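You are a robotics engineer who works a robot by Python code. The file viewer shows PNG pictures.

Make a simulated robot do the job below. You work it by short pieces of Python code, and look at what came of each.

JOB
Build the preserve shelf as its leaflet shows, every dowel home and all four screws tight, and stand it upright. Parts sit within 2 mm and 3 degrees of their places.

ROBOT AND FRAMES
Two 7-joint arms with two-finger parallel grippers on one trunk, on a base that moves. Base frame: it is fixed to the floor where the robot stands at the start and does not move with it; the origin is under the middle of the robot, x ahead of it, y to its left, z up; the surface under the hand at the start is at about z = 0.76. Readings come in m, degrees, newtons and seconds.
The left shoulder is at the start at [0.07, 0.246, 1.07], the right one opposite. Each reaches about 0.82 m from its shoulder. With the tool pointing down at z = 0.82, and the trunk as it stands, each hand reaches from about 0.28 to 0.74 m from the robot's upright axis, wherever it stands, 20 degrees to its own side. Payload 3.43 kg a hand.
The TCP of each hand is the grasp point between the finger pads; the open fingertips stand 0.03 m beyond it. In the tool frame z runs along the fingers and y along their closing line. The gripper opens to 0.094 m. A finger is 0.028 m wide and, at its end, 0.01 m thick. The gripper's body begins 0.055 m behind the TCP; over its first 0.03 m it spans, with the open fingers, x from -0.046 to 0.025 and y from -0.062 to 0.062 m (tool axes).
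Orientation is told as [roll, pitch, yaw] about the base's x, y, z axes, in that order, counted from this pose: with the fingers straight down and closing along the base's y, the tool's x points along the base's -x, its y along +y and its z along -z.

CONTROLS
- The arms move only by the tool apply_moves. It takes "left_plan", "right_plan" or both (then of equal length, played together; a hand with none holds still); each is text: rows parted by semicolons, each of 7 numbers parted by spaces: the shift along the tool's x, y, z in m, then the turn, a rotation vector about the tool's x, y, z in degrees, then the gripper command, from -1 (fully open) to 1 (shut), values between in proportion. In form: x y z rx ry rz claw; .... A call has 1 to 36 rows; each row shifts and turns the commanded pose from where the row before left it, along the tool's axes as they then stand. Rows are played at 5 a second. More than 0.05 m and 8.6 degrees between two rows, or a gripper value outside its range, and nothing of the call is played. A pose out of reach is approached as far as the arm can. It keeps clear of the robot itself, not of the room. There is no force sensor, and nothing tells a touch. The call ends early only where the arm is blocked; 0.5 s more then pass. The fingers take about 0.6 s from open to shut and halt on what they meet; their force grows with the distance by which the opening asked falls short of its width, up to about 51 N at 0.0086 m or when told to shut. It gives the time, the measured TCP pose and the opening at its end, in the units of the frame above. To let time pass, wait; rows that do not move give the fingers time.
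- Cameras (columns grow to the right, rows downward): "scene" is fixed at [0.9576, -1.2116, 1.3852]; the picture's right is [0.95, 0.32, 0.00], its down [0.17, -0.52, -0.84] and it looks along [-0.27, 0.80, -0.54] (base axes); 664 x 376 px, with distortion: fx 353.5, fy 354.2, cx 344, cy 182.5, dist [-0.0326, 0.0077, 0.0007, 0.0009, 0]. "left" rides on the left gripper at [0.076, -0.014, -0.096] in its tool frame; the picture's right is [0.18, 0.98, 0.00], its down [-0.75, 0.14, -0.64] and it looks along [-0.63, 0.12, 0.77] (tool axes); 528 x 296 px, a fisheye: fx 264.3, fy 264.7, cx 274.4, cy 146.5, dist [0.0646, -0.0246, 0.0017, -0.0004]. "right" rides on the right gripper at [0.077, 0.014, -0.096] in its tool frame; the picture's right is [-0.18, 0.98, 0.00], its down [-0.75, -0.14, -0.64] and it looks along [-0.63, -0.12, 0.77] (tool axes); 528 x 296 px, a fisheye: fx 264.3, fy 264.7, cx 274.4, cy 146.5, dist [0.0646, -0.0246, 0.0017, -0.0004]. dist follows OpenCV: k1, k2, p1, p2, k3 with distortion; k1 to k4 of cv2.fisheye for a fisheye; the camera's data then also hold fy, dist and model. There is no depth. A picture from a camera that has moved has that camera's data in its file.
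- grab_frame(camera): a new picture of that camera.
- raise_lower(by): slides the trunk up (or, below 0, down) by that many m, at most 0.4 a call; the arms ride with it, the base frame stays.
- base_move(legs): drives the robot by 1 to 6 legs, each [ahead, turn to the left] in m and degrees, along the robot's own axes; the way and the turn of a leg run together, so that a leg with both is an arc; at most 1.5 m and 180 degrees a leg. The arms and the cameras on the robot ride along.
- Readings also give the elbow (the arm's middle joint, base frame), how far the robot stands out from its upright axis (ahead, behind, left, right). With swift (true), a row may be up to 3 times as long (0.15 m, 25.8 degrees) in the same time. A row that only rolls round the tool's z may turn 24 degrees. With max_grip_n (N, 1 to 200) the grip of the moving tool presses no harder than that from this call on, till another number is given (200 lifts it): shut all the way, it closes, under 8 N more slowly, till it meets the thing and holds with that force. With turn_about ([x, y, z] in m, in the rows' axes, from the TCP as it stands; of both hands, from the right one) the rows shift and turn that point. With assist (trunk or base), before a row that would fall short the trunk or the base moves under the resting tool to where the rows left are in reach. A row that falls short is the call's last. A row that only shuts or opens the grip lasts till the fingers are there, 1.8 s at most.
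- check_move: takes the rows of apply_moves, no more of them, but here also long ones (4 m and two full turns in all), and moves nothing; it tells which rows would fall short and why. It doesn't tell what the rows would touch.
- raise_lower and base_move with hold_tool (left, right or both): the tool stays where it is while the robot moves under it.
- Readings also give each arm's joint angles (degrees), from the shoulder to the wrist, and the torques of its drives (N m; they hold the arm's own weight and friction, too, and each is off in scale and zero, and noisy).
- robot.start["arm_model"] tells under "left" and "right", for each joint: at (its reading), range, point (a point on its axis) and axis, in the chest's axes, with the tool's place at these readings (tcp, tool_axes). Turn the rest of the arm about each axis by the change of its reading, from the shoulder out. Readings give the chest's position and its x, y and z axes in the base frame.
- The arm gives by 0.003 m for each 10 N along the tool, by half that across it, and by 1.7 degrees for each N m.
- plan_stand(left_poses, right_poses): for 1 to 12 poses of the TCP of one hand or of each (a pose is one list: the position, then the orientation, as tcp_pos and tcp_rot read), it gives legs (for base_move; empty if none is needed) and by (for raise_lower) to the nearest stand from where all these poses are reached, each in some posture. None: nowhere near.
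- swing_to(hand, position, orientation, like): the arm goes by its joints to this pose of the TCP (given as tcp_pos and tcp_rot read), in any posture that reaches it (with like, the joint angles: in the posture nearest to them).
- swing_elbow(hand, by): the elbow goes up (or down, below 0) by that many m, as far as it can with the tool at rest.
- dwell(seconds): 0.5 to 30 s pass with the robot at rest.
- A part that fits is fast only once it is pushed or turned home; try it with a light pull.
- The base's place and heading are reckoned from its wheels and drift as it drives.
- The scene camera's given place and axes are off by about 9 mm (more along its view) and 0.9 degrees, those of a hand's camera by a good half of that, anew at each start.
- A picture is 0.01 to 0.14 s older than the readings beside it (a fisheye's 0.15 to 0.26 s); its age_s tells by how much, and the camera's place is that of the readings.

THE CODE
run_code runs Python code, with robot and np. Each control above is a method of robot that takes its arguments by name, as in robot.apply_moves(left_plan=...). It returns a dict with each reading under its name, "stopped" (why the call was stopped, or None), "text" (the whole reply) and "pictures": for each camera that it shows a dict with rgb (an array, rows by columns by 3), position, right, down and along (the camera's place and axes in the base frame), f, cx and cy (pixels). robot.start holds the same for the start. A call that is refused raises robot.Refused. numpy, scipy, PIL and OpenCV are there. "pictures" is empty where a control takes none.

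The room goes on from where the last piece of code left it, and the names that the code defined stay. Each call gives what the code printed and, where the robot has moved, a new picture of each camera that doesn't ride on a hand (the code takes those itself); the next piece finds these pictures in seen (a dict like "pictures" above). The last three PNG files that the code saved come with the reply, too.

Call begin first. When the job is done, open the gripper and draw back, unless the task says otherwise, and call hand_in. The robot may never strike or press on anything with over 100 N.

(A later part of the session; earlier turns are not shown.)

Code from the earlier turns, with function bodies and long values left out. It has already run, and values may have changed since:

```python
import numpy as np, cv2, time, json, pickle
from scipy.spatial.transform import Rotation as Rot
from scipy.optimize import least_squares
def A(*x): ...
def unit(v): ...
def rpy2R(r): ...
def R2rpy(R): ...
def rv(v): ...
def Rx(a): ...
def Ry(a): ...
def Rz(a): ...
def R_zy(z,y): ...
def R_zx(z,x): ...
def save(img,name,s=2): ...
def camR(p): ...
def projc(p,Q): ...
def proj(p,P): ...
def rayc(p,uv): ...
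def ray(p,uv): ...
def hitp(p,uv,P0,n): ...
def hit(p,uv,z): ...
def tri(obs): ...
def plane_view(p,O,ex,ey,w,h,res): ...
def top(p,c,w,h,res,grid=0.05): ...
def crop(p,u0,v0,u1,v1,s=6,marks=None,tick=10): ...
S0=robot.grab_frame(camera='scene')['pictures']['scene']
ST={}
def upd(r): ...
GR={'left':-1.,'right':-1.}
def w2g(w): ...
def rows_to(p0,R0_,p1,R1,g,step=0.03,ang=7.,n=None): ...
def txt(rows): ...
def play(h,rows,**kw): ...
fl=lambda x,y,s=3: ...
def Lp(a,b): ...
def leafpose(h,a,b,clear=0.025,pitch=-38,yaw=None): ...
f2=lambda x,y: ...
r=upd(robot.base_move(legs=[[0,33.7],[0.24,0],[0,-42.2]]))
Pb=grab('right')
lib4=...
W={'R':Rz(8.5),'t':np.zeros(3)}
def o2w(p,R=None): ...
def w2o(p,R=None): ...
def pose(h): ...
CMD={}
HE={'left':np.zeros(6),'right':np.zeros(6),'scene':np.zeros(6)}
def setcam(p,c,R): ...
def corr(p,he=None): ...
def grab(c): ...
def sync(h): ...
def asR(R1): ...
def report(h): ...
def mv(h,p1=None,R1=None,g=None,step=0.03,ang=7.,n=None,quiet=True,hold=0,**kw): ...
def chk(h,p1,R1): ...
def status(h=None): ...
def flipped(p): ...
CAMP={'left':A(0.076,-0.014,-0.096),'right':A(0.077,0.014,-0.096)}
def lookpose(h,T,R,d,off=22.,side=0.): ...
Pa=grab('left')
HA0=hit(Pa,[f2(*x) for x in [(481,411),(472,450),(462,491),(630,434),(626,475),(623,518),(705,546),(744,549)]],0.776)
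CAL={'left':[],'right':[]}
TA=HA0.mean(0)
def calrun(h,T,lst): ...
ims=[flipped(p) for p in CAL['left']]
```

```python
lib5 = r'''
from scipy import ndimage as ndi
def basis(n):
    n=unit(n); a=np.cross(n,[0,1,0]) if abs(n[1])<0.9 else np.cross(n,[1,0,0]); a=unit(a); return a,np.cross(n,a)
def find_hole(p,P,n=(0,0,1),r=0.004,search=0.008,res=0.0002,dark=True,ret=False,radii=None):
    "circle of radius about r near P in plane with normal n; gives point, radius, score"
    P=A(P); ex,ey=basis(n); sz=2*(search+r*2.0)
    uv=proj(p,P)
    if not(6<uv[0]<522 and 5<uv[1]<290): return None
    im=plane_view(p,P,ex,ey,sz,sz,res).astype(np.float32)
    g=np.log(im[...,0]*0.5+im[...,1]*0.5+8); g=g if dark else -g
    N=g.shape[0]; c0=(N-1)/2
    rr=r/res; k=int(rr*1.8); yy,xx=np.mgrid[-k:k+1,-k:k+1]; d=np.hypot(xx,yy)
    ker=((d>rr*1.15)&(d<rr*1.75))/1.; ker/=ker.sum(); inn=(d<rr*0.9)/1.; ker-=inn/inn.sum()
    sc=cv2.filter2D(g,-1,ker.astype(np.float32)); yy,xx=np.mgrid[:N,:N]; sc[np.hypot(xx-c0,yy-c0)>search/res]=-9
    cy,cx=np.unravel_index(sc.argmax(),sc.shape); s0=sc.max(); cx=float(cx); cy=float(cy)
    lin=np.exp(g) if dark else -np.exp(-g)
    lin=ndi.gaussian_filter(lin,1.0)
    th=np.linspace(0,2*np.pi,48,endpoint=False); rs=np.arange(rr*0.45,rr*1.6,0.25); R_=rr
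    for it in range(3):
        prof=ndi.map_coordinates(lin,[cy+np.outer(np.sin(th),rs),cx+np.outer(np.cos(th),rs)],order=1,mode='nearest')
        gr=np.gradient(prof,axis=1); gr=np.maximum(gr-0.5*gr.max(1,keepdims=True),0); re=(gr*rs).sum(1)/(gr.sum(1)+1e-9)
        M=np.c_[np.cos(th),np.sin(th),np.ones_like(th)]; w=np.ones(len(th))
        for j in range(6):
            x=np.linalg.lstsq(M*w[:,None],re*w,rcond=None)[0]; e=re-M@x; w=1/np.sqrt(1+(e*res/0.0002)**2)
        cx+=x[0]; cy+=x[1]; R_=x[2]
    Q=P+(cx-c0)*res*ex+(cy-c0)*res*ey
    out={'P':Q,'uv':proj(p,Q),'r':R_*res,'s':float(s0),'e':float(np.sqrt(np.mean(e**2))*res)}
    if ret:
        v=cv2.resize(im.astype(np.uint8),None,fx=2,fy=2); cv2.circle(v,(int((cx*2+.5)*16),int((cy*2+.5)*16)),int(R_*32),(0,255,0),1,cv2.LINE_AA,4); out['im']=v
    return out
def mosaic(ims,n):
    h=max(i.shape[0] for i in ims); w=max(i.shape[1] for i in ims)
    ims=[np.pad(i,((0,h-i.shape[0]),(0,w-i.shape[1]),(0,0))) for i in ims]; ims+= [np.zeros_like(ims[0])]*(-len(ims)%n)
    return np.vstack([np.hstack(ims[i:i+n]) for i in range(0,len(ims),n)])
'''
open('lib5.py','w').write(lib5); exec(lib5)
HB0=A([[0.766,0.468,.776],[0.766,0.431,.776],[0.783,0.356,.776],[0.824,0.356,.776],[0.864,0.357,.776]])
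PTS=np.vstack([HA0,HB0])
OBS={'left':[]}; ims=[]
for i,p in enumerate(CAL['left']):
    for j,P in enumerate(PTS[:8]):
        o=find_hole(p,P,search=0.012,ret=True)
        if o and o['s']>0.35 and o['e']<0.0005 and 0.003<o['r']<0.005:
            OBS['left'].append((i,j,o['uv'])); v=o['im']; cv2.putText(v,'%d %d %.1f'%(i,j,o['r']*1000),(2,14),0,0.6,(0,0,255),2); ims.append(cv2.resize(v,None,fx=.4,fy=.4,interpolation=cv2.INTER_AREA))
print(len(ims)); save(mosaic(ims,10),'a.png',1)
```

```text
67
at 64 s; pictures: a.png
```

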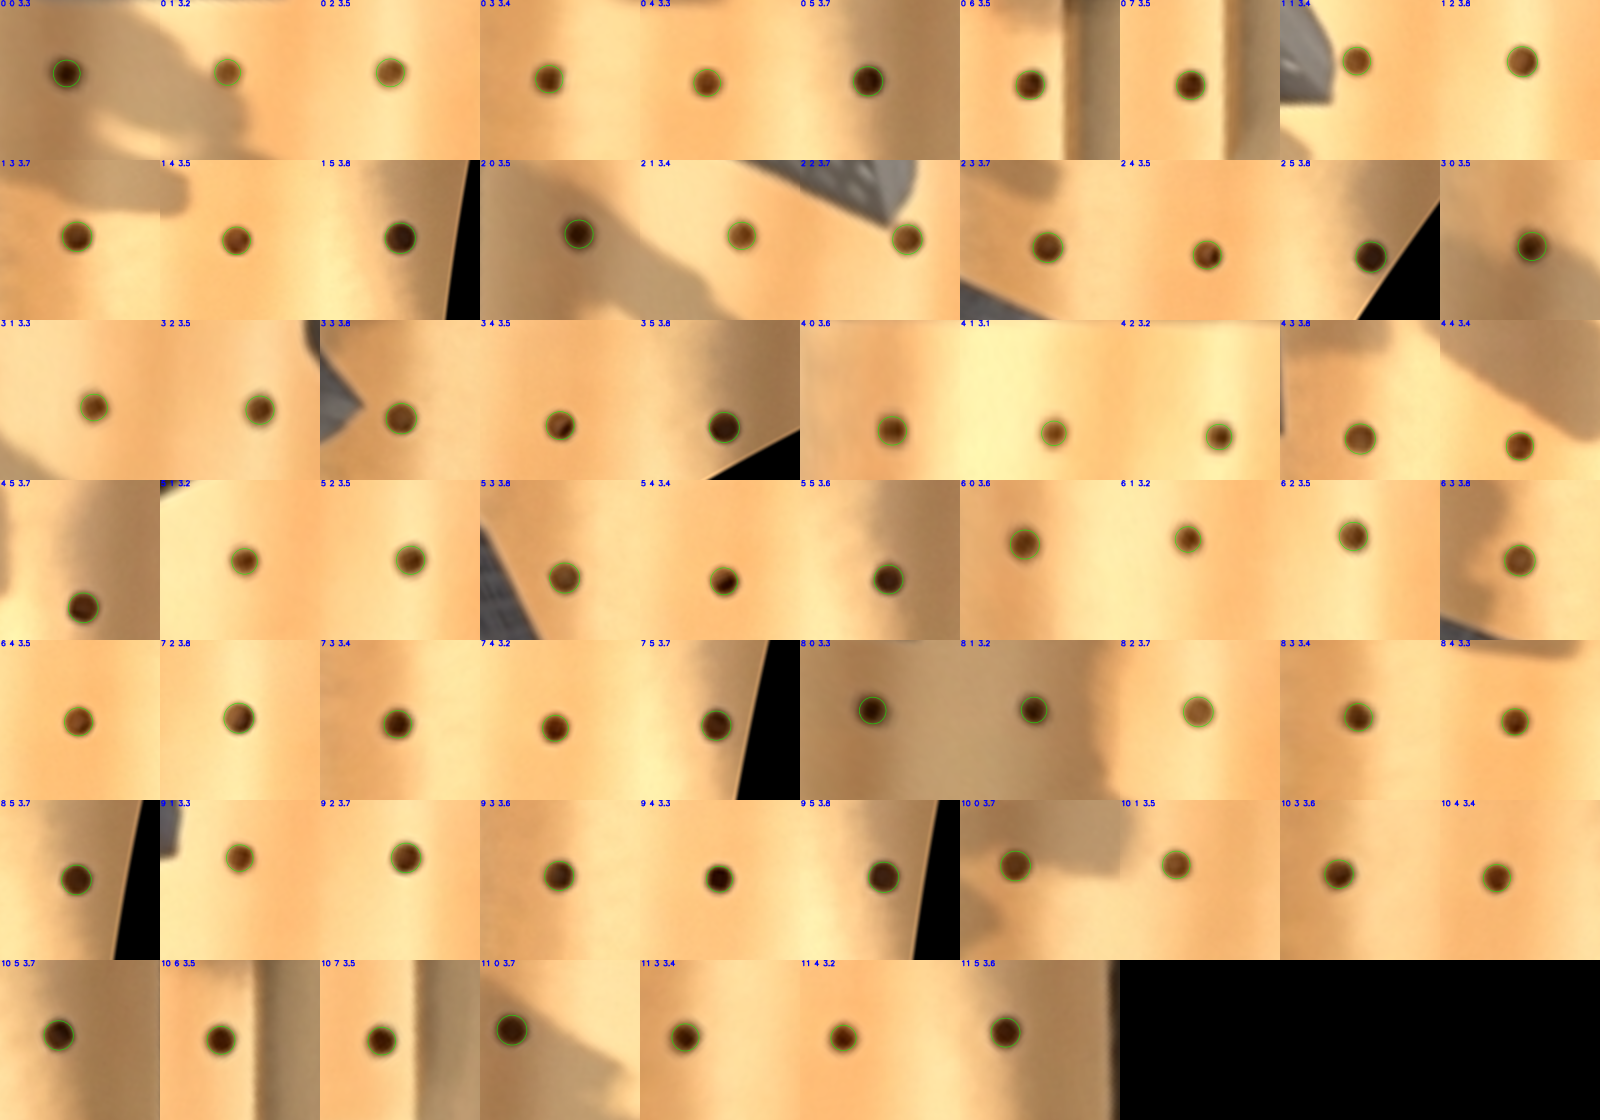

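```python
lib6 = r'''
def nomR(h):
    s=1 if h=='left' else -1
    return Rz(-s*10.6)@np.c_[[0,1,0],[-np.cos(np.radians(40)),0,-np.sin(np.radians(40))],[-np.sin(np.radians(40)),0,np.cos(np.radians(40))]]
def toolpose(p,wt):
    "weighted mean of commanded, read and camera-derived tool pose"
    h=p['cam']; c,Rc=p['raw']; Rt=Rc@nomR(h).T
    Rs=[p['cmd'][1],p['tcp'][1],Rt]
    wr=A(wt[3:6]) if len(wt)>3 else A(wt)
    R=Rot.from_matrix(Rs).mean(wr+1e-9).as_matrix()
    w=A(wt[:3])/sum(wt[:3])
    return w[0]*p['cmd'][0]+w[1]*p['tcp'][0]+w[2]*(c-R@CAMP[h]),R
def camfrom(p,t,R,he):
    h=p['cam']; q={k:p[k] for k in('f','fy','cx','cy','dist','model')}
    return setcam(q,t+R@(CAMP[h]+he[:3]),R@nomR(h)@rv(he[3:]))
'''
open('lib6.py','w').write(lib6); exec(lib6)
print(np.round([Rot.from_matrix(p['tcp'][1].T@p['raw'][1]@nomR('left').T).as_rotvec(degrees=True) for p in CAL['left']],2))
def ba(h,wt,free=False,sp=0.0006,sr=0.15):
    pics=CAL[h]; obs=OBS[h]; T=[toolpose(p,wt) for p in pics]; n=len(pics)
    def res(x):
        he=x[:6]*[1e-3,1e-3,1e-3,1,1,1]; z=x[6]; Q=np.c_[x[7:23].reshape(8,2),np.full(8,z)]*1e-3; out=[]
        D=x[23:].reshape(n,6) if free else np.zeros((n,6))
        for i,p in enumerate(pics):
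            q=camfrom(p,T[i][0]+D[i,:3]*1e-3,rv(D[i,3:])@T[i][1],he)
            js=[o[1] for o in obs if o[0]==i]
            if js: out.append(((proj(q,Q[js])-A([o[2] for o in obs if o[0]==i]))/0.15).ravel())
        if free: out.append((D/[sp*1e3,sp*1e3,sp*1e3,sr,sr,sr]).ravel())
        return np.concatenate(out)
    x0=np.r_[np.zeros(6),776,HA0[:,:2].ravel()*1e3,np.zeros(6*n if free else 0)]
    s=least_squares(res,x0,loss='soft_l1',f_scale=2)
    e=s.fun[:2*len(obs)]*0.15; cov=np.linalg.inv(s.jac.T@s.jac)
    print(wt,free,'rms px %.3f'%np.sqrt(np.mean(e**2)),'he',np.round(s.x[:6],2),'z %.2f'%s.x[6],'sd',np.round(np.sqrt(np.diag(cov))[:7],2))
    return s.x
for wt in [(1,0,0),(0,1,0),(0,0,1),(1,1,1),(0,1,1),(2,1,1)]: x=ba('left',wt)
x=ba('left',(1,1,1),True); print(np.round(x[7:23].reshape(8,2),2))
x=ba('left',(1,0,0),True); print(np.round(x[23:].reshape(-1,6),2))
```

```text
[[-0.05 -0.08 -0.02]
 [-0.06 -0.11  0.09]
 [ 0.09  0.16 -0.09]
 [-0.16  0.11 -0.01]
 [ 0.27  0.06 -0.06]
 [ 0.04  0.08  0.08]
 [-0.07 -0.08  0.01]
 [-0.02  0.    0.06]
 [ 0.17 -0.13  0.09]
 [ 0.12  0.04 -0.  ]
 [ 0.02  0.21  0.01]
 [-0.08  0.07  0.04]]
(1, 0, 0) False rms px 0.966 he [-6.7  -5.65  7.51 -0.14 -0.21 -0.46] z 776.33 sd [0.37 0.41 0.56 0.08 0.09 0.1  0.24]
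(0, 1, 0) False rms px 0.955 he [-4.48 -6.03  4.81 -0.26 -0.11 -0.79] z 777.30 sd [0.32 0.51 0.7  0.07 0.11 0.09 0.16]
(0, 0, 1) False rms px 1.198 he [-9.74 -7.86  1.78  0.61  0.55 -0.19] z 779.28 sd [0.38 0.43 0.81 0.09 0.09 0.11 0.18]
(1, 1, 1) False rms px 0.962 he [-7.41 -6.96  6.96 -0.02  0.21 -0.49] z 777.40 sd [0.33 0.38 0.65 0.07 0.08 0.11 0.21]
(0, 1, 1) False rms px 0.993 he [-7.17 -7.08  4.22  0.09  0.27 -0.57] z 778.33 sd [0.33 0.45 0.79 0.08 0.1  0.11 0.19]
(2, 1, 1) False rms px 0.953 he [-7.19 -6.78  7.41 -0.08  0.13 -0.45] z 777.10 sd [0.33 0.37 0.57 0.07 0.08 0.11 0.22]
(1, 1, 1) True rms px 0.053 he [-8.61 -5.49  8.14  0.02 -0.11 -0.48] z 777.78 sd [0.91 0.82 2.08 0.09 0.24 0.26 1.11]
[[609.87 482.86]
 [570.16 482.71]
 [530.53 482.6 ]
 [610.07 344.16]
 [570.42 344.11]
 [530.88 344.01]
 [514.17 270.92]
 [514.24 235.39]]
(1, 0, 0) True rms px 0.057 he [-8.35 -5.79  8.11  0.06 -0.15 -0.41] z 776.10 sd [0.88 0.82 2.05 0.09 0.24 0.27 1.21]
[[-0.63 -0.47  0.39  0.15  0.09 -0.2 ]
 [-0.37 -0.8   0.23  0.06  0.1  -0.16]
 [ 0.15 -0.23 -0.69  0.06 -0.   -1.4 ]
 [ 0.04 -0.08  0.27  0.18 -0.02 -1.27]
 [-0.32  0.9  -0.01  0.04  0.16 -1.07]
 [ 0.17 -0.24  0.07 -0.05 -0.05  0.02]
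 [-0.22 -0.66 -0.28 -0.38  0.    0.99]
 [-0.16  0.55 -0.1   0.06  0.02  0.12]
 [ 1.33  0.5  -0.26 -0.19  0.03  0.16]
 [-0.    0.23 -0.38 -0.04 -0.03  0.18]
 [-0.1   0.46  0.41 -0.02 -0.01  0.27]
 [ 0.5  -0.12  0.28 -0.17 -0.05  0.97]]
at 64 s; pictures: none, as the robot has not moved
```

```python
XL=ba('left',(1,1,1),True); HEt={'left':XL[:6]*[1e-3,1e-3,1e-3,1,1,1]}
HA=np.c_[XL[7:23].reshape(8,2),np.full(8,XL[6])]*1e-3
def viewdev(p,Q,wt=(1,0,0),show=False):
    h=p['cam']; t,R=toolpose(p,wt); q=camfrom(p,t,R,HEt[h]); q['rgb']=p['rgb']; ob=[]
    for j,P in enumerate(Q):
        o=find_hole(q,P,search=0.008)
        if o and o['s']>0.35 and o['e']<0.0005 and 0.003<o['r']<0.005: ob.append((j,o['uv']))
    def res(x):
        q=camfrom(p,t+x[:3]*1e-3,rv(x[3:])@R,HEt[h])
        return np.r_[((proj(q,Q[[o[0] for o in ob]])-A([o[1] for o in ob]))/0.08).ravel(),x/[2,2,2,1,1,2]]
    s=least_squares(res,np.zeros(6),loss='soft_l1',f_scale=2); return np.round(s.x,2),len(ob)
print(viewdev(CAL['left'][-1],HA), viewdev(grab('left'),HA))
p0,Rr=lookpose('left',TA,[0,0,0],0.3,15,0)
mv('left',p0,Rr,hold=2); print('arrive',viewdev(grab('left'),HA)); upd(robot.dwell(seconds=1)); print('later',viewdev(grab('left'),HA))
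for nm,dp,dr in [('yaw+',[0,0,0],[0,0,8]),('yaw-',[0,0,0],[0,0,-8]),('yaw+',[0,0,0],[0,0,8]),('yaw-',[0,0,0],[0,0,-8]),('pit+',[0,0,0],[0,8,0]),('pit-',[0,0,0],[0,-8,0]),('rol+',[0,0,0],[8,0,0]),('rol-',[0,0,0],[-8,0,0]),('x+',[.03,0,0],[0,0,0]),('x-',[-.03,0,0],[0,0,0]),('y+',[0,.03,0],[0,0,0]),('y-',[0,-.03,0],[0,0,0]),('z+',[0,0,.03],[0,0,0]),('z-',[0,0,-.03],[0,0,0])]:
    mv('left',p0+dp,rv(dr)@Rr); mv('left',p0,Rr); a=viewdev(grab('left'),HA); upd(robot.dwell(seconds=0.5)); P=grab('left')
    print('from',nm,a,viewdev(P,HA),np.round((P['tcp'][0]-p0)*1000,1),np.round(R2rpy(P['tcp'][1]),1),P['q'])
```

```text
(1, 1, 1) True rms px 0.053 he [-8.61 -5.49  8.14  0.02 -0.11 -0.48] z 777.78 sd [0.91 0.82 2.08 0.09 0.24 0.26 1.11]
(array([-0.27, -0.79,  0.58, -0.18, -0.1 ,  1.07]), 5) (array([-0.09, -0.79,  0.64, -0.17, -0.03,  1.06]), 4)
arrive (array([-0.02, -0.74, -0.74, -0.06, -0.16,  0.13]), 8)
later (array([-0.5 , -1.22, -0.66, -0.04, -0.05,  0.17]), 8)
from yaw+ (array([ 0.03, -1.05, -0.19, -0.12,  0.1 ,  1.77]), 8) (array([-0.19, -1.31, -0.51, -0.03,  0.05,  0.25]), 8) [-0.7 -1.4 -0.2] [-0.2  0.2  0.2] [130.6, 55.0, 55.7, 113.3, -39.0, -98.7, 80.6]
from yaw- (array([ 0.17, -1.32, -0.03,  0.01,  0.11, -0.64]), 8) (array([-0.34, -0.67,  0.08,  0.02,  0.04,  0.24]), 8) [-0.6 -0.   0.7] [-0.1  0.3  0.2] [130.3, 55.2, 56.1, 113.3, -39.0, -99.1, 80.8]
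from yaw+ (array([-0.44, -1.06, -0.48, -0.03,  0.13,  1.49]), 8) (array([-0.24, -1.08, -0.57, -0.01,  0.16,  0.28]), 8) [ 0.2 -0.4  0.3] [-0.1  0.3  0.3] [131.0, 54.8, 55.2, 113.3, -38.8, -98.4, 80.4]
from yaw- (array([ 0.02, -0.26, -0.49, -0.03,  0.19, -0.72]), 8) (array([ 0.27, -0.99, -0.71,  0.07,  0.19,  0.03]), 8) [ 0.7 -0.3  0. ] [0.  0.2 0. ] [130.3, 55.0, 55.9, 113.2, -39.1, -98.8, 80.5]
from pit+ (array([-0.36, -0.61, -0.75,  0.08,  0.4 ,  0.11]), 8) (array([-0.59, -1.21,  0.1 ,  0.07,  0.11,  0.13]), 8) [-0.9 -1.6  0.5] [-0.1  0.2  0.1] [131.4, 54.7, 54.8, 113.3, -38.8, -98.2, 80.2]
from pit- (array([-0.18, -0.89, -0.5 , -0.12, -0.96,  0.14]), 8) (array([ 0.02, -0.63, -0.51,  0.01, -0.02,  0.23]), 8) [-1.   0.5  0.8] [-0.2  0.   0.2] [130.5, 55.2, 55.6, 113.5, -39.4, -98.5, 80.6]
from rol+ (array([ 0.06, -0.98,  0.25,  0.41,  0.03,  0.16]), 8) (array([-0.44, -1.01,  0.  ,  0.11, -0.13,  0.21]), 8) [ 0.1 -0.3  0.1] [-0.1  0.1  0.2] [130.5, 54.9, 56.0, 113.2, -38.9, -99.1, 80.8]
from rol- (array([-0.02, -1.08, -0.46, -0.03,  0.01,  0.2 ]), 8) (array([-0.52, -1.38,  0.23,  0.03, -0.28,  0.24]), 8) [ 0.1 -0.4  0.5] [-0.1 -0.1  0.3] [131.4, 54.7, 55.1, 113.3, -38.8, -98.3, 80.3]
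from x+ (array([ 0.63, -0.09,  0.65, -0.07, -0.42,  0.16]), 8) (array([-0.2 , -0.48,  0.15,  0.04, -0.09,  0.22]), 8) [0.3 0.  0.8] [-0.1 -0.1  0.3] [131.1, 55.0, 55.2, 113.4, -39.2, -98.3, 80.3]
from x- (array([-1.16, -1.57, -1.25,  0.  ,  0.33,  0.2 ]), 8) (array([-0.86, -1.31, -1.2 ,  0.04, -0.09,  0.24]), 8) [-2.  -0.3 -0.3] [-0.1 -0.1  0.3] [131.3, 54.9, 54.9, 113.7, -39.3, -98.0, 80.3]
from y+ (array([-0.03, -0.17, -0.19,  0.3 , -0.04,  0.2 ]), 8) (array([-0.33, -0.73, -0.45, -0.04, -0.14,  0.17]), 8) [-1.1 -0.9  0.1] [-0.1 -0.1  0.3] [130.9, 55.0, 55.3, 113.5, -39.3, -98.3, 80.4]
from y- (array([-0.77, -1.34,  0.32, -0.25, -0.18,  0.17]), 7) (array([-0.42, -0.42,  0.31,  0.01, -0.09,  0.24]), 8) [-0.7 -0.3  1.5] [-0.2 -0.1  0.2] [130.9, 55.1, 55.4, 113.5, -39.2, -98.5, 80.5]
from z+ (array([-0.69, -1.31,  1.23,  0.05,  0.09,  0.17]), 8) (array([-0.88, -1.22, -0.51, -0.  , -0.13,  0.2 ]), 8) [-0.  -1.4  0.7] [-0.2 -0.1  0.2] [131.1, 55.0, 55.2, 113.6, -39.1, -98.3, 80.5]
from z- (array([-1.18, -1.96, -1.72,  0.01, -0.21,  0.24]), 8) (array([-0.97, -1.4 , -0.87, -0.  , -0.11,  0.23]), 8) [-1.8 -1.4 -1. ] [-0.2 -0.1  0.2] [130.6, 55.1, 55.6, 113.6, -39.5, -98.4, 80.7]
at 99 s; pictures: scene
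```

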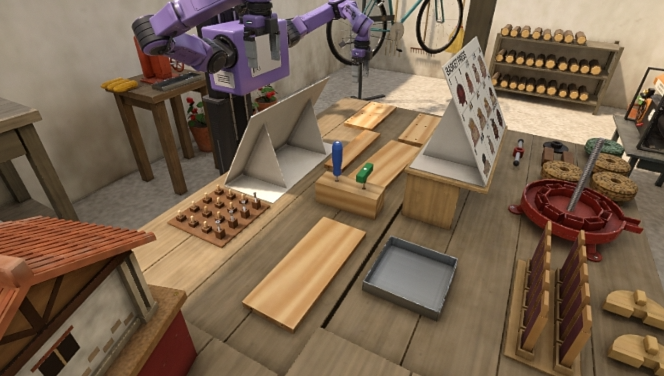

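```python
lib7 = r'''
def rest(s=0.6): upd(robot.dwell(seconds=s))
def fix(p,wt=(2,1,1)):
    t,R=toolpose(p,wt); q=camfrom(p,t,R,HEt.get(p['cam'],np.zeros(6))); p.update(q); p['tool']=(t,R); return p
def look(h,wt=(2,1,1),s=0.6):
    if s: rest(s)
    p=grab(h); return p if h=='scene' else fix(p,wt)
def ok(h,p,R): return chk(h,p,R).startswith('every')
'''
open('lib7.py','w').write(lib7); exec(lib7)
def calrun(h,lst):
    for T,rr,d,off,side in lst:
        p,R=lookpose(h,T,rr,d,off,side)
        if p[2]<0.835 or not ok(h,p,R): print('skip',rr,p); continue
        mv(h,p,R); CAL[h].append(look(h))
def detect(h,Q):
    OBS[h]=[]
    for i,p in enumerate(CAL[h]):
        fix(p)
        for j,P in enumerate(Q):
            o=find_hole(p,P,search=0.012 if h not in HEt else 0.005)
            if o and o['s']>0.35 and o['e']<0.0004 and 0.003<o['r']<0.0045: OBS[h].append((i,j,o['uv']))
    print(len(OBS[h]),np.bincount([o[0] for o in OBS[h]]))
CAL['left']=[]
Tm_=HA[4]; Tb=HA[1]; Tc=HA.mean(0)
calrun('left',[(Tc,[0,0,0],0.3,15,0),(Tm_,[0,0,0],0.18,12,0),(Tc,[0,-40,0],0.3,18,0),(Tm_,[0,-40,0],0.19,18,0),(Tc,[30,-10,20],0.28,15,0),(Tm_,[0,0,50],0.2,12,0),(Tc,[0,0,90],0.28,10,0),(Tm_,[0,-35,90],0.22,15,0),(Tc,[0,20,110],0.28,8,0),(Tb,[0,0,90],0.18,12,0),(Tb,[0,0,30],0.18,12,0),(Tc,[0,30,0],0.3,15,0),(Tm_,[0,35,0],0.2,10,0),(Tc,[-35,0,-10],0.28,15,0),(Tb,[0,0,-40],0.19,12,0),(Tc,[0,0,-80],0.28,10,0),(Tm_,[0,-35,-80],0.22,15,0),(Tb,[0,-25,-80],0.19,12,0),(Tc,[0,0,0],0.4,15,0)])
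detect('left',HA)
for wt in [(1,0,0),(0,1,0),(0,0,1),(1,1,1),(2,1,1),(4,1,1)]: x=ba('left',wt)
XL=ba('left',(2,1,1),True,0.0004,0.08); print(np.round(XL[7:23].reshape(8,2),2))
```

```text
skip [0, -40, 0] [0.413  0.3668 0.8955]
102 [8 5 6 6 5 6 5 8 3 4 6 6 5 7 5 5 6 6]
(1, 0, 0) False rms px 0.473 he [-7.15 -5.08  8.49  0.06 -0.36 -0.24] z 775.32 sd [0.12 0.08 0.13 0.03 0.02 0.02 0.07]
(0, 1, 0) False rms px 0.665 he [-7.93 -5.45  7.91  0.08 -0.28 -0.01] z 776.25 sd [0.09 0.1  0.12 0.02 0.03 0.03 0.07]
(0, 0, 1) False rms px 0.626 he [-8.21 -5.2   7.94  0.02 -0.26 -0.13] z 776.78 sd [0.09 0.1  0.12 0.02 0.02 0.03 0.06]
(1, 1, 1) False rms px 0.367 he [-7.74 -5.23  8.46  0.04 -0.31 -0.1 ] z 776.05 sd [0.08 0.09 0.1  0.02 0.02 0.02 0.06]
(2, 1, 1) False rms px 0.363 he [-7.6  -5.26  8.45  0.04 -0.3  -0.15] z 775.91 sd [0.09 0.09 0.11 0.02 0.02 0.02 0.06]
(4, 1, 1) False rms px 0.383 he [-7.44 -5.24  8.43  0.05 -0.31 -0.19] z 775.74 sd [0.1  0.08 0.11 0.02 0.02 0.02 0.06]
(2, 1, 1) True rms px 0.072 he [-7.57 -5.32  8.18  0.03 -0.29 -0.13] z 776.04 sd [0.25 0.24 0.43 0.04 0.06 0.06 0.3 ]
[[611.13 483.7 ]
 [571.12 483.95]
 [531.23 484.17]
 [610.21 343.97]
 [570.25 344.21]
 [530.44 344.45]
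 [513.11 270.83]
 [512.92 235.05]]
at 143 s; pictures: scene
```

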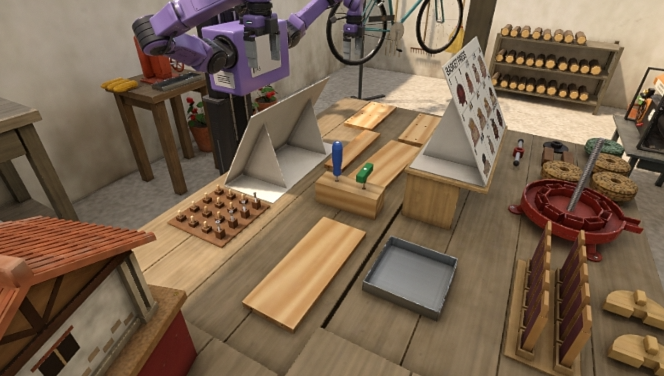

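```python
HEt['left']=XL[:6]*[1e-3,1e-3,1e-3,1,1,1]; HA=np.c_[XL[7:23].reshape(8,2),np.full(8,XL[6])]*1e-3
lib8 = r'''
AM=robot.start['arm_model']
def fk(h,q):
    m=AM[h]; R=np.eye(3); t=np.zeros(3); pts=[]; axs=[]
    for i in range(7):
        p=R@A(m['point'][i])+t; a=R@unit(m['axis'][i]); pts.append(p); axs.append(a)
        D=rv(a*(q[i]-m['at'][i])); R=D@R; t=D@(t-p)+p
    U,_,V=np.linalg.svd(A(m['tool_axes']).T)
    return R@A(m['tcp'])+t,R@U@V,np.array(pts),np.array(axs)
def chest():
    U,_,V=np.linalg.svd(A(ST['chest axes']).T); return o2w(ST['chest position'],U@V)
def ik(h,p,R,q0=None,ch=None,it=60):
    c,Rc=chest() if ch is None else ch; p=Rc.T@(A(p)-c); R=Rc.T@asR(R)
    q=A(ST[h+'_joint angles'] if q0 is None else q0).copy(); rg=A(AM[h]['range'])
    for k in range(it):
        t,Rt,pts,axs=fk(h,q); e=np.r_[p-t,0.2*Rot.from_matrix(R@Rt.T).as_rotvec()]
        if np.linalg.norm(e)<1e-4: break
        J=np.vstack([np.cross(axs,t-pts).T,0.2*axs.T]); w=np.ones(7)
        for _ in range(2):
            Jw=J*w; dq=w*(Jw.T@np.linalg.solve(Jw@Jw.T+1e-4*np.eye(6),e))
            w=np.where(((q<rg[:,0]+1.5)&(dq<0))|((q>rg[:,1]-1.5)&(dq>0)),0,w)
        dq=np.degrees(dq); dq*=min(1,12/(np.abs(dq).max()+1e-9)); q=np.clip(q+dq,rg[:,0]+1,rg[:,1]-1)
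    t,Rt,pts,axs=fk(h,q)
    return q,np.linalg.norm(e),pts@Rc.T+c
'''
open('lib8.py','w').write(lib8); exec(lib8)
for h in('left','right'):
    t,R,pts,_=fk(h,ST[h+'_joint angles']); c,Rc=chest(); print(c+Rc@t,pose(h)[0],R2rpy(Rc@R)); print(pts@Rc.T+c)
mv('left',[0.45,0.60,1.1],[0,0,0])
Tm_=HA[4]; Tr=HA[6:].mean(0); Tc=HA[3:].mean(0)
LSTR=[(Tc,[0,0,30],0.4,15,0),(Tc,[0,0,30],0.3,15,0),(Tc,[0,-30,40],0.3,15,0),(Tm_,[0,-35,45],0.19,15,0),(Tm_,[0,-20,90],0.2,12,0),(Tc,[0,0,90],0.28,10,0),(Tc,[0,-35,90],0.28,15,0),(Tc,[-20,-20,130],0.26,12,0),(Tr,[0,0,130],0.19,12,0),(Tr,[0,0,60],0.18,12,0),(Tc,[30,-10,20],0.26,15,0),(Tc,[35,-20,0],0.26,15,0),(Tr,[0,0,0],0.19,12,0),(Tc,[30,0,-30],0.26,12,0),(Tr,[20,10,-60],0.22,10,0),(Tr,[0,20,45],0.22,10,0),(Tc,[0,-20,0],0.28,15,0)]
q=None
for T,rr,d,off,side in LSTR:
    p,R=lookpose('right',T,rr,d,off,side); q,e,pts=ik('right',p,R,q); print(rr,p,'e %.3f'%e,np.round(q),'el',np.round(pts[3],2),'wr',np.round(pts[5],2),ok('right',p,R))
```

```text
[0.4643 0.3558 1.0465] [0.4657 0.3556 1.0455] [-0.3545  0.1567  0.1384]
[[0.1136 0.3158 1.0695]
 [0.1138 0.385  1.0695]
 [0.1406 0.4525 1.1173]
 [0.2285 0.5956 1.2345]
 [0.317  0.5295 1.2468]
 [0.4648 0.3569 1.2365]
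 [0.4647 0.3566 1.1815]]
[ 0.4525 -0.2132  1.141 ] [ 0.4537 -0.2128  1.1401] [ 0.0117 -0.1313 -0.3198]
[[ 0.1127 -0.0384  1.0696]
 [ 0.1125 -0.1076  1.0696]
 [ 0.1278 -0.1871  1.1008]
 [ 0.1875 -0.3627  1.1879]
 [ 0.279  -0.3315  1.2427]
 [ 0.452  -0.2132  1.331 ]
 [ 0.4522 -0.2132  1.276 ]]
[0, 0, 30] [0.4621 0.278  1.0428] e 0.000 [ 123.   -8.   81.   70.  -20. -109.   80.] el [ 0.35 -0.04  1.22] wr [0.46 0.28 1.23] True
[0, 0, 30] [0.5018 0.2921 0.9521] e 0.000 [ 111.  -13.   77.   63.  -32. -101.   73.] el [ 0.37 -0.02  1.16] wr [0.5  0.29 1.14] True
[0, -30, 40] [0.4426 0.2319 0.9049] e 0.000 [116.  12.  70. 117. -85. -63.  89.] el [ 0.38 -0.14  1.19] wr [0.37 0.17 1.07] True
[0, -35, 45] [0.5378 0.3128 0.8376] e 0.000 [100.  -1.  68.  87. -95. -52.  70.] el [ 0.4  -0.07  1.11] wr [0.46 0.24 0.99] True
[0, -20, 90] [0.567  0.3024 0.8467] e 0.000 [ 90.  -6.  82.  59. -55. -77.  -7.] el [ 0.4  -0.05  1.07] wr [0.57 0.24 1.03] True
[0, 0, 90] [0.5357 0.2474 0.9227] e 0.000 [ 105.   -5.   78.   67.  -40. -102.   11.] el [ 0.39 -0.05  1.14] wr [0.54 0.25 1.11] True
[0, -35, 90] [0.5397 0.1852 0.883 ] e 0.000 [ 87.  28.  89.  95. -59. -65. -11.] el [ 0.38 -0.22  1.06] wr [0.54 0.08 1.04] True
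[-20, -20, 130] [0.5591 0.2103 0.8768] e 0.000 [ 86.  19.  91.  87. -65. -73. -40.] el [ 0.39 -0.18  1.05] wr [0.55 0.12 1.04] True
[0, 0, 130] [0.5179 0.2434 0.8479] e 0.000 [ 94.  -2.  79.  73. -53. -97. -26.] el [ 0.4  -0.07  1.09] wr [0.52 0.24 1.04] True
[0, 0, 60] [0.5088 0.2486 0.8391] e 0.000 [103.  -6.  68.  74. -46. -85.  39.] el [ 0.39 -0.05  1.12] wr [0.51 0.25 1.03] True
[30, -10, 20] [0.5208 0.2293 0.8929] e 0.000 [103.  18.  73.  92. -47. -57.  56.] el [ 0.39 -0.17  1.12] wr [0.53 0.13 1.06] True
[35, -20, 0] [0.4782 0.2326 0.8764] e 0.000 [120.  14.  55. 114. -99. -26. 114.] el [ 0.37 -0.16  1.2 ] wr [0.42 0.12 1.02] True
[0, 0, 0] [0.5025 0.2553 0.8479] e 0.000 [113. -11.  58.  74. -33. -76.  92.] el [ 0.38 -0.03  1.17] wr [0.5  0.26 1.04] True
[30, 0, -30] [0.4806 0.2774 0.896 ] e 0.000 [133.  -4.  52. 102. -55. -27. 125.] el [ 0.34 -0.06  1.25] wr [0.43 0.2  1.06] True
[20, 10, -60] [0.4827 0.2523 0.8711] e 0.000 [135.  -9.  47. 100. -40. -30. 146.] el [ 0.33 -0.04  1.26] wr [0.44 0.19 1.05] True
[0, 20, 45] [0.511  0.2597 0.8756] e 0.000 [  93.  -22.   80.   40.  -26. -131.   64.] el [0.37 0.03 1.08] wr [0.56 0.31 1.05] True
[0, -20, 0] [0.4567 0.3154 0.9111] e 0.000 [114. -14.  75.  83. -58. -88. 122.] el [ 0.37 -0.01  1.17] wr [0.39 0.32 1.09] True
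at 145 s; pictures: scene
```

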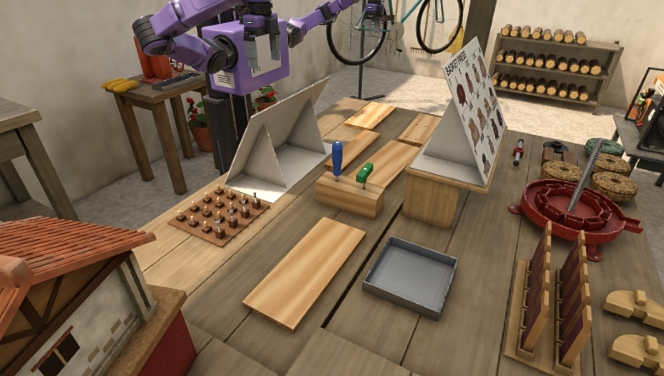

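```python
Pb=look('right'); save(flipped(Pb),'a.png',2)
print(hit(Pb,f2(65,378),1.031),hit(Pb,f2(790,283),1.031))
Sw=dict(S0); setcam(Sw,*o2w(S0['position'],camR(S0)))
for nm,uvs,uvr in [('sd top',(337.3,141.5),f2(537,172)),('sd hole',(336.5,181),f2(528,275)),('T hole',(364,188),f2(511,221)),('T top',(365,169),f2(512,173))]:
    print(nm,tri([(Sw,uvs),(Pb,uvr)]))
print(hit(Sw,(404,217),0.76),hit(Sw,(449,227),0.76))
print(hitp(Sw,(406,170),[0.885,0,0],[1,0,0]),hitp(Sw,(441,66),[0,-0.27,0],[0,1,0]))
```

```text
[0.5358 0.0199 1.031 ] [ 0.5265 -0.3897  1.031 ]
sd top (array([ 0.7256, -0.2964,  0.9642]), [array([ 2. , -1.6]), array([-2.9, -2.9])])
sd hole (array([ 0.7232, -0.2941,  0.8367]), [array([ 2.8, -1.6]), array([-3.5, -3. ])])
T hole (array([ 0.8077, -0.2921,  0.8368]), [array([ 2.3, -1.7]), array([-2.6, -2.5])])
T top (array([ 0.8094, -0.2934,  0.9009]), [array([ 2.5, -2.1]), array([-3., -3.])])
[ 0.9217 -0.28    0.76  ] [ 1.0456 -0.266   0.76  ]
[ 0.885  -0.1804  0.8514] [ 0.9618 -0.27    1.1823]
at 146 s; pictures: scene, a.png
```

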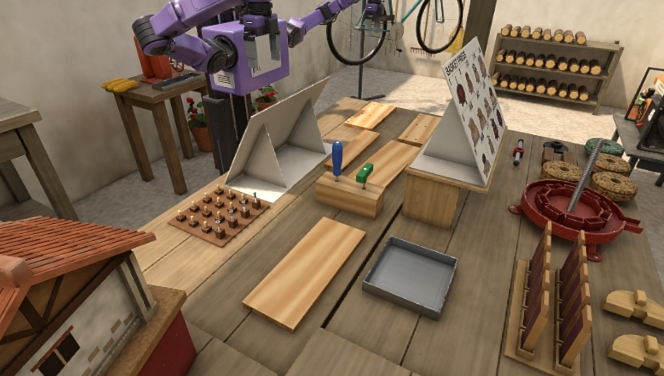

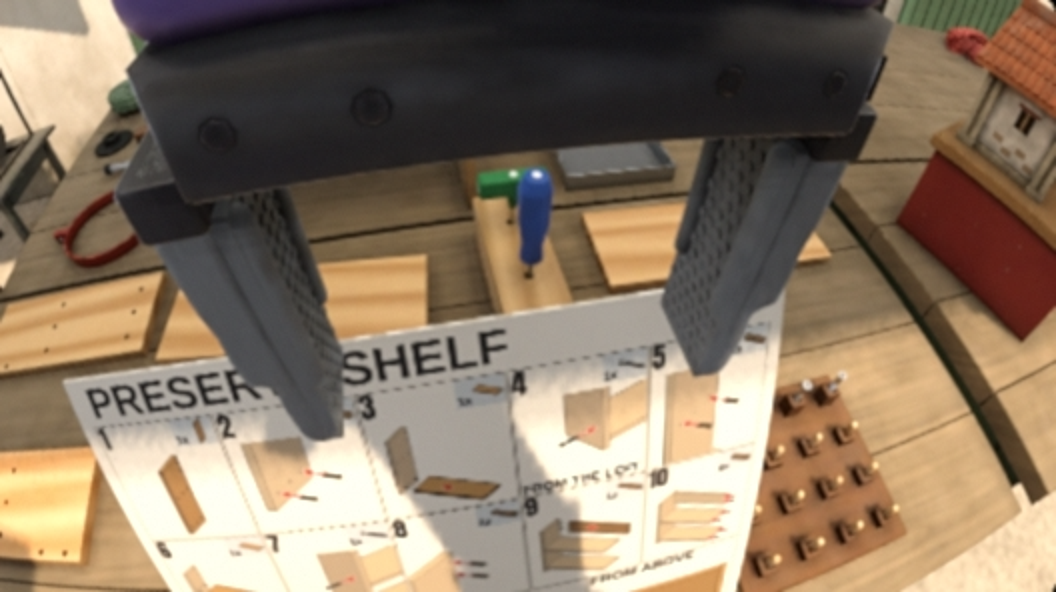

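```python
lib9 = r'''
from scipy.spatial import cKDTree
def boxpts(lo,hi,R=None,t=None,d=0.008):
    ax=[np.linspace(lo[i],hi[i],max(2,int(np.ceil((hi[i]-lo[i])/d))+1)) for i in range(3)]
    G=np.stack(np.meshgrid(*ax,indexing='ij'),-1); m=np.ones(G.shape[:3],bool); m[1:-1,1:-1,1:-1]=False; P=G[m]
    return P if R is None else P@R.T+t
OB={}
def setob(n,P): OB[n]=cKDTree(P)
_s=np.linspace(0,1,40)[:,None,None]; _y=np.linspace(-0.395,0.04,56)[None,:,None]
setob('leaflet',np.vstack([(A(0.385,0,0.76)+_s*A(0.148,0,0.275)+_y*A(0,1,0)).reshape(-1,3),(A(0.57,0,0.76)+_s*A(-0.06,0,0.23)+np.clip(_y,-0.33,-0.03)*A(0,1,0)).reshape(-1,3)]))
setob('driver',boxpts([0.71,-0.311,0.84],[0.74,-0.281,0.97]))
setob('tkey',boxpts([0.797,-0.34,0.87],[0.822,-0.245,0.905]))
setob('block',boxpts([0.67,-0.335,0.76],[0.865,-0.255,0.84]))
setob('bench',np.vstack([boxpts([0.905,-0.29,0.76],[1.1,0.18,0.89]),boxpts([0.945,-0.28,0.89],[1.1,0.17,1.2])]))
setob('house',np.vstack([boxpts([0.50,-1.2,0.76],[0.85,-0.88,1.12]),boxpts([0.3,-1.2,0.70],[1.2,-0.815,0.785])]))
setob('table',boxpts([0.328,-0.805,0.72],[1.2,0.553,0.76]))
def spheres(h,pts,p,R,w=0.094):
    S=[]
    def cap(a,b,r,nm):
        for s in np.linspace(0,1,max(2,int(np.linalg.norm(b-a)/0.025)+1)): S.append((a+(b-a)*s,r,nm))
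    cap(pts[1],pts[3],0.055,'upper'); S.append((pts[3],0.07,'elbow')); cap(pts[3],pts[4],0.052,'fore'); cap(pts[4],pts[5],0.05,'fore'); cap(pts[5],p+R@A(0,0,-0.125),0.045,'wrist')
    for y in(-.045,-.015,.015,.045):
        for x in(-.03,0.008):
            for z in(-.072,-.10): S.append((p+R@A(x,y,z),0.019,'body'))
    s=-1 if h=='left' else 1
    S.append((p+R@A(0.08,0.013*s,-0.102),0.022,'cam')); S.append((p+R@A(0.07,0.012*s,-0.135),0.02,'cam'))
    for sg in(-1,1):
        for z in(-.045,-.03,-.015,0,.012,0.023):
            for x in(-.007,.007): S.append((p+R@A(x,sg*(w/2+0.007+(0.003 if z<0 else -0.001)),z),0.010 if z<0 else 0.007,'finger'))
    return np.array([s[0] for s in S]),np.array([s[1] for s in S]),[s[2] for s in S]
def g2w(g): return (1-g)/2*0.094
def clear1(h,pts,p,R,skip=(),w=None,nofinger=False):
    C,r,nm=spheres(h,pts,p,R,g2w(GR[h]) if w is None else w); best=(9,'')
    for k,T in OB.items():
        if k in skip: continue
        d=T.query(C)[0]-r
        if nofinger or k=='table': d[[n=='finger' for n in nm]]=9
        i=d.argmin()
        if d[i]<best[0]: best=(d[i],nm[i]+'/'+k)
    o='left' if h=='right' else 'right'
    if 'other' not in skip:
        c,Rc=chest(); t,Rt,po,_=fk(o,ST[o+'_joint angles']); C2,r2,n2=spheres(o,po@Rc.T+c,*pose(o),ST[o+'_width'])
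        D=np.linalg.norm(C[:,None]-C2[None],axis=2)-r[:,None]-r2[None]; i,j=np.unravel_index(D.argmin(),D.shape)
        if D[i,j]<best[0]: best=(D[i,j],nm[i]+'/other '+n2[j])
    return best
def sim(h,wps,start=None,q=None,ch=None,**kw):
    "follow waypoints in the model: least clearance, ik error, last joints"
    p0,Ra=CMD[h] if start is None else start; best=(9,''); emax=0
    for k,(p1,R1) in enumerate(wps):
        p1=A(p1); R1=asR(R1); w=Rot.from_matrix(Ra.T@R1).as_rotvec(degrees=True); n=max(1,int(np.ceil(max(np.linalg.norm(p1-p0)/0.025,np.linalg.norm(w)/8))))
        for i in range(1,n+1):
            p=p0+(p1-p0)*i/n; R=Ra@rv(w*i/n); q,e,pts=ik(h,p,R,q,ch); emax=max(emax,e); b=clear1(h,pts,p,R,**kw)
            if b[0]<best[0]: best=(round(float(b[0]),3),b[1],k,round(i/n,2))
        p0,Ra=p1,R1
    return best,round(float(emax),4),np.round(q)
def nowclear(h,**kw):
    c,Rc=chest(); t,Rt,po,_=fk(h,ST[h+'_joint angles']); return clear1(h,po@Rc.T+c,*pose(h),**kw)
def go(h,p,R=None,margin=0.015,skip=(),nofinger=False,**kw):
    R=CMD[h][1] if R is None else asR(R)
    b,e,q=sim(h,[(p,R)],skip=skip,nofinger=nofinger)
    if b[0]<margin: raise RuntimeError('too close '+str((b,e,q)))
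    t=chk(h,p,R)
    if not t.startswith('every'): raise RuntimeError(t)
    return mv(h,p,R,**kw)
'''
open('lib9.py','w').write(lib9); exec(lib9)
go('right',[0.40,0.0,1.14],[0,0,15]); go('right',[0.45,0.25,1.1],[0,0,30])
for T,rr,d,off,side in LSTR:
    p,R=lookpose('right',T,rr,d,off,side); b,e,q=sim('right',[(p,R)])
    if b[0]<0.035 or e>0.002: print('skip',rr,b,e); continue
    go('right',p,R); CAL['right'].append(look('right')); print(rr,b,nowclear('right'),q,np.round(ST['right_joint angles']))
detect('right',HA)
```

```text
[0, 0, 30] (0.174, 'finger/leaflet', 0, 0.33) (np.float64(0.18183852787213117), 'finger/leaflet') [ 124.   -8.   80.   71.  -19. -107.   79.] [ 125.   -8.   80.   71.  -18. -107.   79.]
[0, 0, 30] (0.124, 'fore/leaflet', 0, 1.0) (np.float64(0.1260519761296256), 'fore/leaflet') [113. -13.  74.  64. -30. -99.  72.] [114. -13.  74.  64. -29. -99.  71.]
[0, -30, 40] (0.12, 'body/leaflet', 0, 1.0) (np.float64(0.11920183314706996), 'body/leaflet') [122.  10.  67. 117. -84. -57.  88.] [120.  11.  68. 117. -84. -60.  88.]
[0, -35, 45] (0.051, 'fore/leaflet', 0, 1.0) (np.float64(0.05310548670510412), 'fore/leaflet') [103.  -3.  65.  87. -94. -49.  71.] [104.  -3.  65.  88. -94. -49.  71.]
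skip [0, -20, 90] (0.007, 'fore/leaflet', 0, 1.0) 0.0
[0, 0, 90] (0.05, 'fore/leaflet', 0, 0.25) (np.float64(0.07255983133323099), 'fore/leaflet') [ 106.   -5.   76.   67.  -39. -100.   10.] [ 106.   -5.   77.   67.  -39. -100.   10.]
skip [0, -35, 90] (-0.036, 'fore/leaflet', 0, 1.0) 0.0
skip [-20, -20, 130] (-0.029, 'fore/leaflet', 0, 1.0) 0.0
skip [0, 0, 130] (0.026, 'fore/leaflet', 0, 1.0) 0.0
[0, 0, 60] (0.049, 'fore/leaflet', 0, 1.0) (np.float64(0.049897280074226155), 'fore/leaflet') [104.  -6.  67.  75. -45. -85.  39.] [105.  -6.  66.  75. -44. -84.  38.]
skip [30, -10, 20] (0.004, 'fore/leaflet', 0, 1.0) 0.0
[35, -20, 0] (0.041, 'fore/leaflet', 0, 0.44) (np.float64(0.06283365455679973), 'fore/leaflet') [121.  14.  55. 114. -98. -26. 113.] [117.  17.  58. 114. -98. -30. 112.]
[0, 0, 0] (0.066, 'fore/leaflet', 0, 0.17) (np.float64(0.07823558902152784), 'fore/leaflet') [112. -10.  60.  75. -36. -78.  94.] [112. -10.  60.  75. -35. -78.  94.]
[30, 0, -30] (0.08, 'fore/leaflet', 0, 0.17) (np.float64(0.1130610749662108), 'fore/leaflet') [130.  -2.  54. 102. -60. -30. 129.] [129.  -1.  55. 102. -60. -31. 129.]
[20, 10, -60] (0.109, 'fore/leaflet', 0, 1.0) (np.float64(0.10683964022316371), 'fore/leaflet') [132.  -6.  49. 101. -48. -33. 152.] [132.  -5.  50. 101. -48. -34. 152.]
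[0, 20, 45] (0.05, 'fore/leaflet', 0, 0.64) (np.float64(0.0745100891499085), 'fore/leaflet') [  97.  -22.   73.   42.  -20. -126.   61.] [  99.  -23.   69.   42.  -18. -124.   59.]
[0, -20, 0] (0.077, 'fore/leaflet', 0, 0.12) (np.float64(0.1687741737629122), 'cam/other upper') [127. -19.  65.  84. -47. -73. 114.] [126. -18.  66.  83. -48. -76. 114.]
59 [6 5 3 4 6 5 5 5 5 4 4 7]
at 182 s; pictures: scene
```

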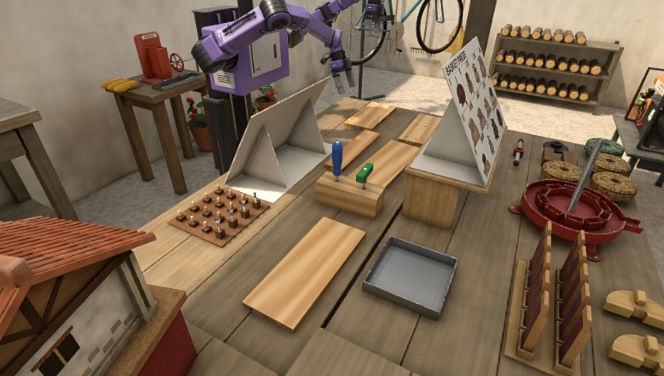

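```python
for wt in [(1,0,0),(0,1,1),(2,1,1)]: x=ba('right',wt)
XR=ba('right',(2,1,1),True,0.0004,0.08); HEt['right']=XR[:6]*[1e-3,1e-3,1e-3,1,1,1]
detect('right',HA); XR=ba('right',(2,1,1),True,0.0004,0.08)
print(np.round(XR[7:23].reshape(8,2)-XL[7:23].reshape(8,2),2))
def ba2(sp=0.0004,sr=0.08,wt=(2,1,1)):
    pics=[(h,i,p) for h in('left','right') for i,p in enumerate(CAL[h])]; T=[toolpose(p,wt) for _,_,p in pics]; n=len(pics)
    def res(x):
        he={'left':x[:6]*[1e-3,1e-3,1e-3,1,1,1],'right':x[6:12]*[1e-3,1e-3,1e-3,1,1,1]}; Q=np.c_[x[13:29].reshape(8,2),np.full(8,x[12])]*1e-3; out=[]
        D=x[29:].reshape(n,6)
        for k,(h,i,p) in enumerate(pics):
            q=camfrom(p,T[k][0]+D[k,:3]*1e-3,rv(D[k,3:])@T[k][1],he[h]); ob=[o for o in OBS[h] if o[0]==i]
            if ob: out.append(((proj(q,Q[[o[1] for o in ob]])-A([o[2] for o in ob]))/0.12).ravel())
        out.append((D/[sp*1e3,sp*1e3,sp*1e3,sr,sr,sr]).ravel())
        out.append([(np.linalg.norm(Q[0]-Q[3])-.14)/1e-4,(np.linalg.norm(Q[2]-Q[5])-.14)/1e-4,(np.linalg.norm(Q[0]-Q[2])-.08)/1e-4,(np.linalg.norm(Q[3]-Q[5])-.08)/1e-4])
        return np.concatenate(out)
    s=least_squares(res,np.r_[XL[:6],XR[:6],XL[6:23],np.zeros(6*n)],loss='soft_l1',f_scale=2)
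    print(np.round(s.x[:13],2),np.round(np.sqrt(np.diag(np.linalg.inv(s.jac.T@s.jac)))[:13],2)); print(np.round(s.x[13:29].reshape(8,2),2)); print(s.x[29:].reshape(n,6).std(0))
    return s.x
X2=ba2()
HEt={'left':X2[:6]*[1e-3,1e-3,1e-3,1,1,1],'right':X2[6:12]*[1e-3,1e-3,1e-3,1,1,1]}; HA=np.c_[X2[13:29].reshape(8,2),np.full(8,X2[12])]*1e-3
pickle.dump({'HEt':HEt,'HA':HA},open('cal.pkl','wb'))
```

```text
(1, 0, 0) False rms px 0.417 he [ 0.34  2.1   3.2  -0.31  0.23  0.17] z 776.93 sd [0.23 0.16 0.18 0.04 0.03 0.04 0.13]
(0, 1, 1) False rms px 0.346 he [-1.45  1.72  4.02  0.08  0.29  0.28] z 776.38 sd [0.16 0.15 0.16 0.03 0.03 0.04 0.11]
(2, 1, 1) False rms px 0.220 he [-0.39  2.08  3.5  -0.14  0.23  0.25] z 776.78 sd [0.15 0.13 0.14 0.03 0.03 0.03 0.1 ]
(2, 1, 1) True rms px 0.043 he [-0.73  2.48  3.32 -0.08  0.16  0.16] z 776.98 sd [0.38 0.38 0.6  0.06 0.1  0.1  0.48]
58 [6 5 3 3 6 5 5 5 5 4 4 7]
(2, 1, 1) True rms px 0.043 he [-0.83  2.43  3.45 -0.07  0.18  0.1 ] z 777.05 sd [0.41 0.39 0.61 0.07 0.11 0.13 0.48]
[[-1.03 -1.48]
 [-0.69 -1.54]
 [-0.74 -1.64]
 [-0.52 -0.9 ]
 [-0.44 -1.08]
 [-0.3  -1.2 ]
 [-0.05 -1.05]
 [ 0.04 -1.02]]
[ -7.4   -5.56   7.61   0.05  -0.27  -0.16  -0.45   2.88   3.43  -0.09   0.13   0.21 776.16] [0.17 0.2  0.28 0.04 0.05 0.04 0.24 0.29 0.33 0.05 0.06 0.05 0.24]
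[[611.15 483.69]
 [571.09 483.91]
 [531.11 484.11]
 [610.36 343.71]
 [570.32 343.9 ]
 [530.42 344.11]
 [513.1  270.31]
 [512.93 234.4 ]]
[0.2655 0.3229 0.2423 0.0489 0.0273 0.0446]
at 182 s; pictures: none, as the robot has not moved
```

```python
go('right',[0.45,0.25,1.12],[0,0,10]); go('right',[0.40,-0.2,1.13],[0,0,0]); go('right',[0.42,-0.53,1.12],[0,0,-20])
FX=[]
for T,rr,d,off in [([0.48,-0.52,0.79],[0,0,-30],0.27,15),([0.52,-0.53,0.80],[0,-15,0],0.2,15),([0.48,-0.54,0.79],[0,0,-85],0.24,12)]:
    p,R=lookpose('right',T,rr,d,off); print(p,sim('right',[(p,R)]))
    try: go('right',p,R,margin=0.02); FX.append(look('right'))
    except RuntimeError as e: print(e)
save(mosaic([flipped(p) for p in FX],1),'a.png',2)
```

```text
Traceback (most recent call last):
  File "code25", line 2, in <module>
    go('right',[0.45,0.25,1.12],[0,0,10]); go('right',[0.40,-0.2,1.13],[0,0,0]); go('right',[0.42,-0.53,1.12],[0,0,-20])
                                                                                 ~~^^^^^^^^^^^^^^^^^^^^^^^^^^^^^^^^^^^^^
RuntimeError: right hand would fall short: row 1 (row 1: joint 1, 6 at its end (1 is at the shoulder); short by 0.284 m and 17.0 degrees; another posture of the arm reaches the last pose; with assist the robot looks for a place from which the rows are in reach)
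at 188 s; pictures: scene
```

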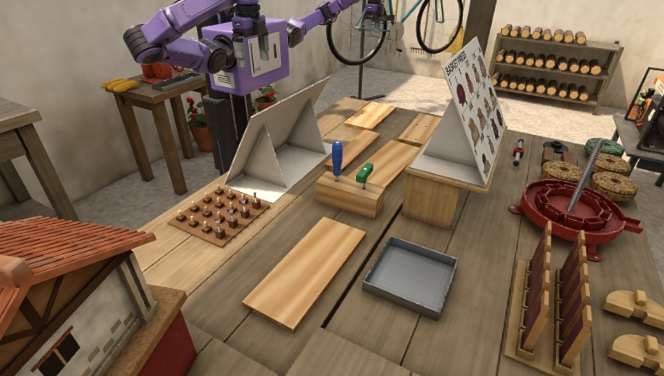

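```python
status()
c,Rc=chest()
for dz in (0,0.1,0.18):
    q,e,_=ik('right',*CMD['right'],ch=(c+[0,0,dz],Rc))
    print(dz,np.round(q),sim('right',[([0.42,-0.53,1.12],[0,0,-20])],q=q,ch=(c+[0,0,dz],Rc),skip=('other',)),sim('right',[([0.42,-0.53,1.12],[0,0,-20]),([0.48,-0.58,0.80],[0,0,-20])],q=q,ch=(c+[0,0,dz],Rc),skip=('other',)))
```

```text
left [0.4489 0.6003 1.1001] [-0.3  0.1  0.1] w 0.0939 q [162.9, 78.8, 45.8, 98.0, -6.3, -156.3, 85.4] el [0.162  0.6657 1.1372]
right [ 0.4023 -0.201   1.1302] [ 0.2  0.3 -0.1] w 0.0941 q [160.8, 73.8, 57.1, 113.5, 8.0, -154.8, 107.5] el [ 0.1626 -0.3761  1.1614]
chest [0.0443 0.1396 1.0699] base [0.0649, 0.129, -8.7]
0 [ 161.   74.   57.  114.    8. -155.  107.] ((0.11, 'finger/leaflet', 0, 0.79), 0.0338, array([ 163.,   74.,   40.,   58.,  -17., -161.,   67.])) ((0.093, 'body/table', 1, 1.0), 0.0338, array([106.,  70.,  41.,  42., -35., -85.,   9.]))
0.1 [ 146.   85.   61.  126.  -16. -140.   97.] ((0.11, 'finger/leaflet', 0, 0.79), 0.0001, array([ 141.,   90.,   63.,   72.,  -37., -149.,   61.])) ((0.093, 'body/table', 1, 1.0), 0.0001, array([ 74.,  57.,  49.,  20., -17., -78.,  -4.]))
0.18 [ 139.   91.   55.  132.  -37. -126.   86.] ((0.11, 'finger/leaflet', 0, 0.79), 0.0, array([ 148.,   97.,   49.,   77.,  -51., -132.,   50.])) ((0.093, 'body/table', 1, 1.0), 0.023, array([ 67.,  51.,  22.,  18.,  14., -65., -15.]))
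at 188 s; pictures: none, as the robot has not moved
```

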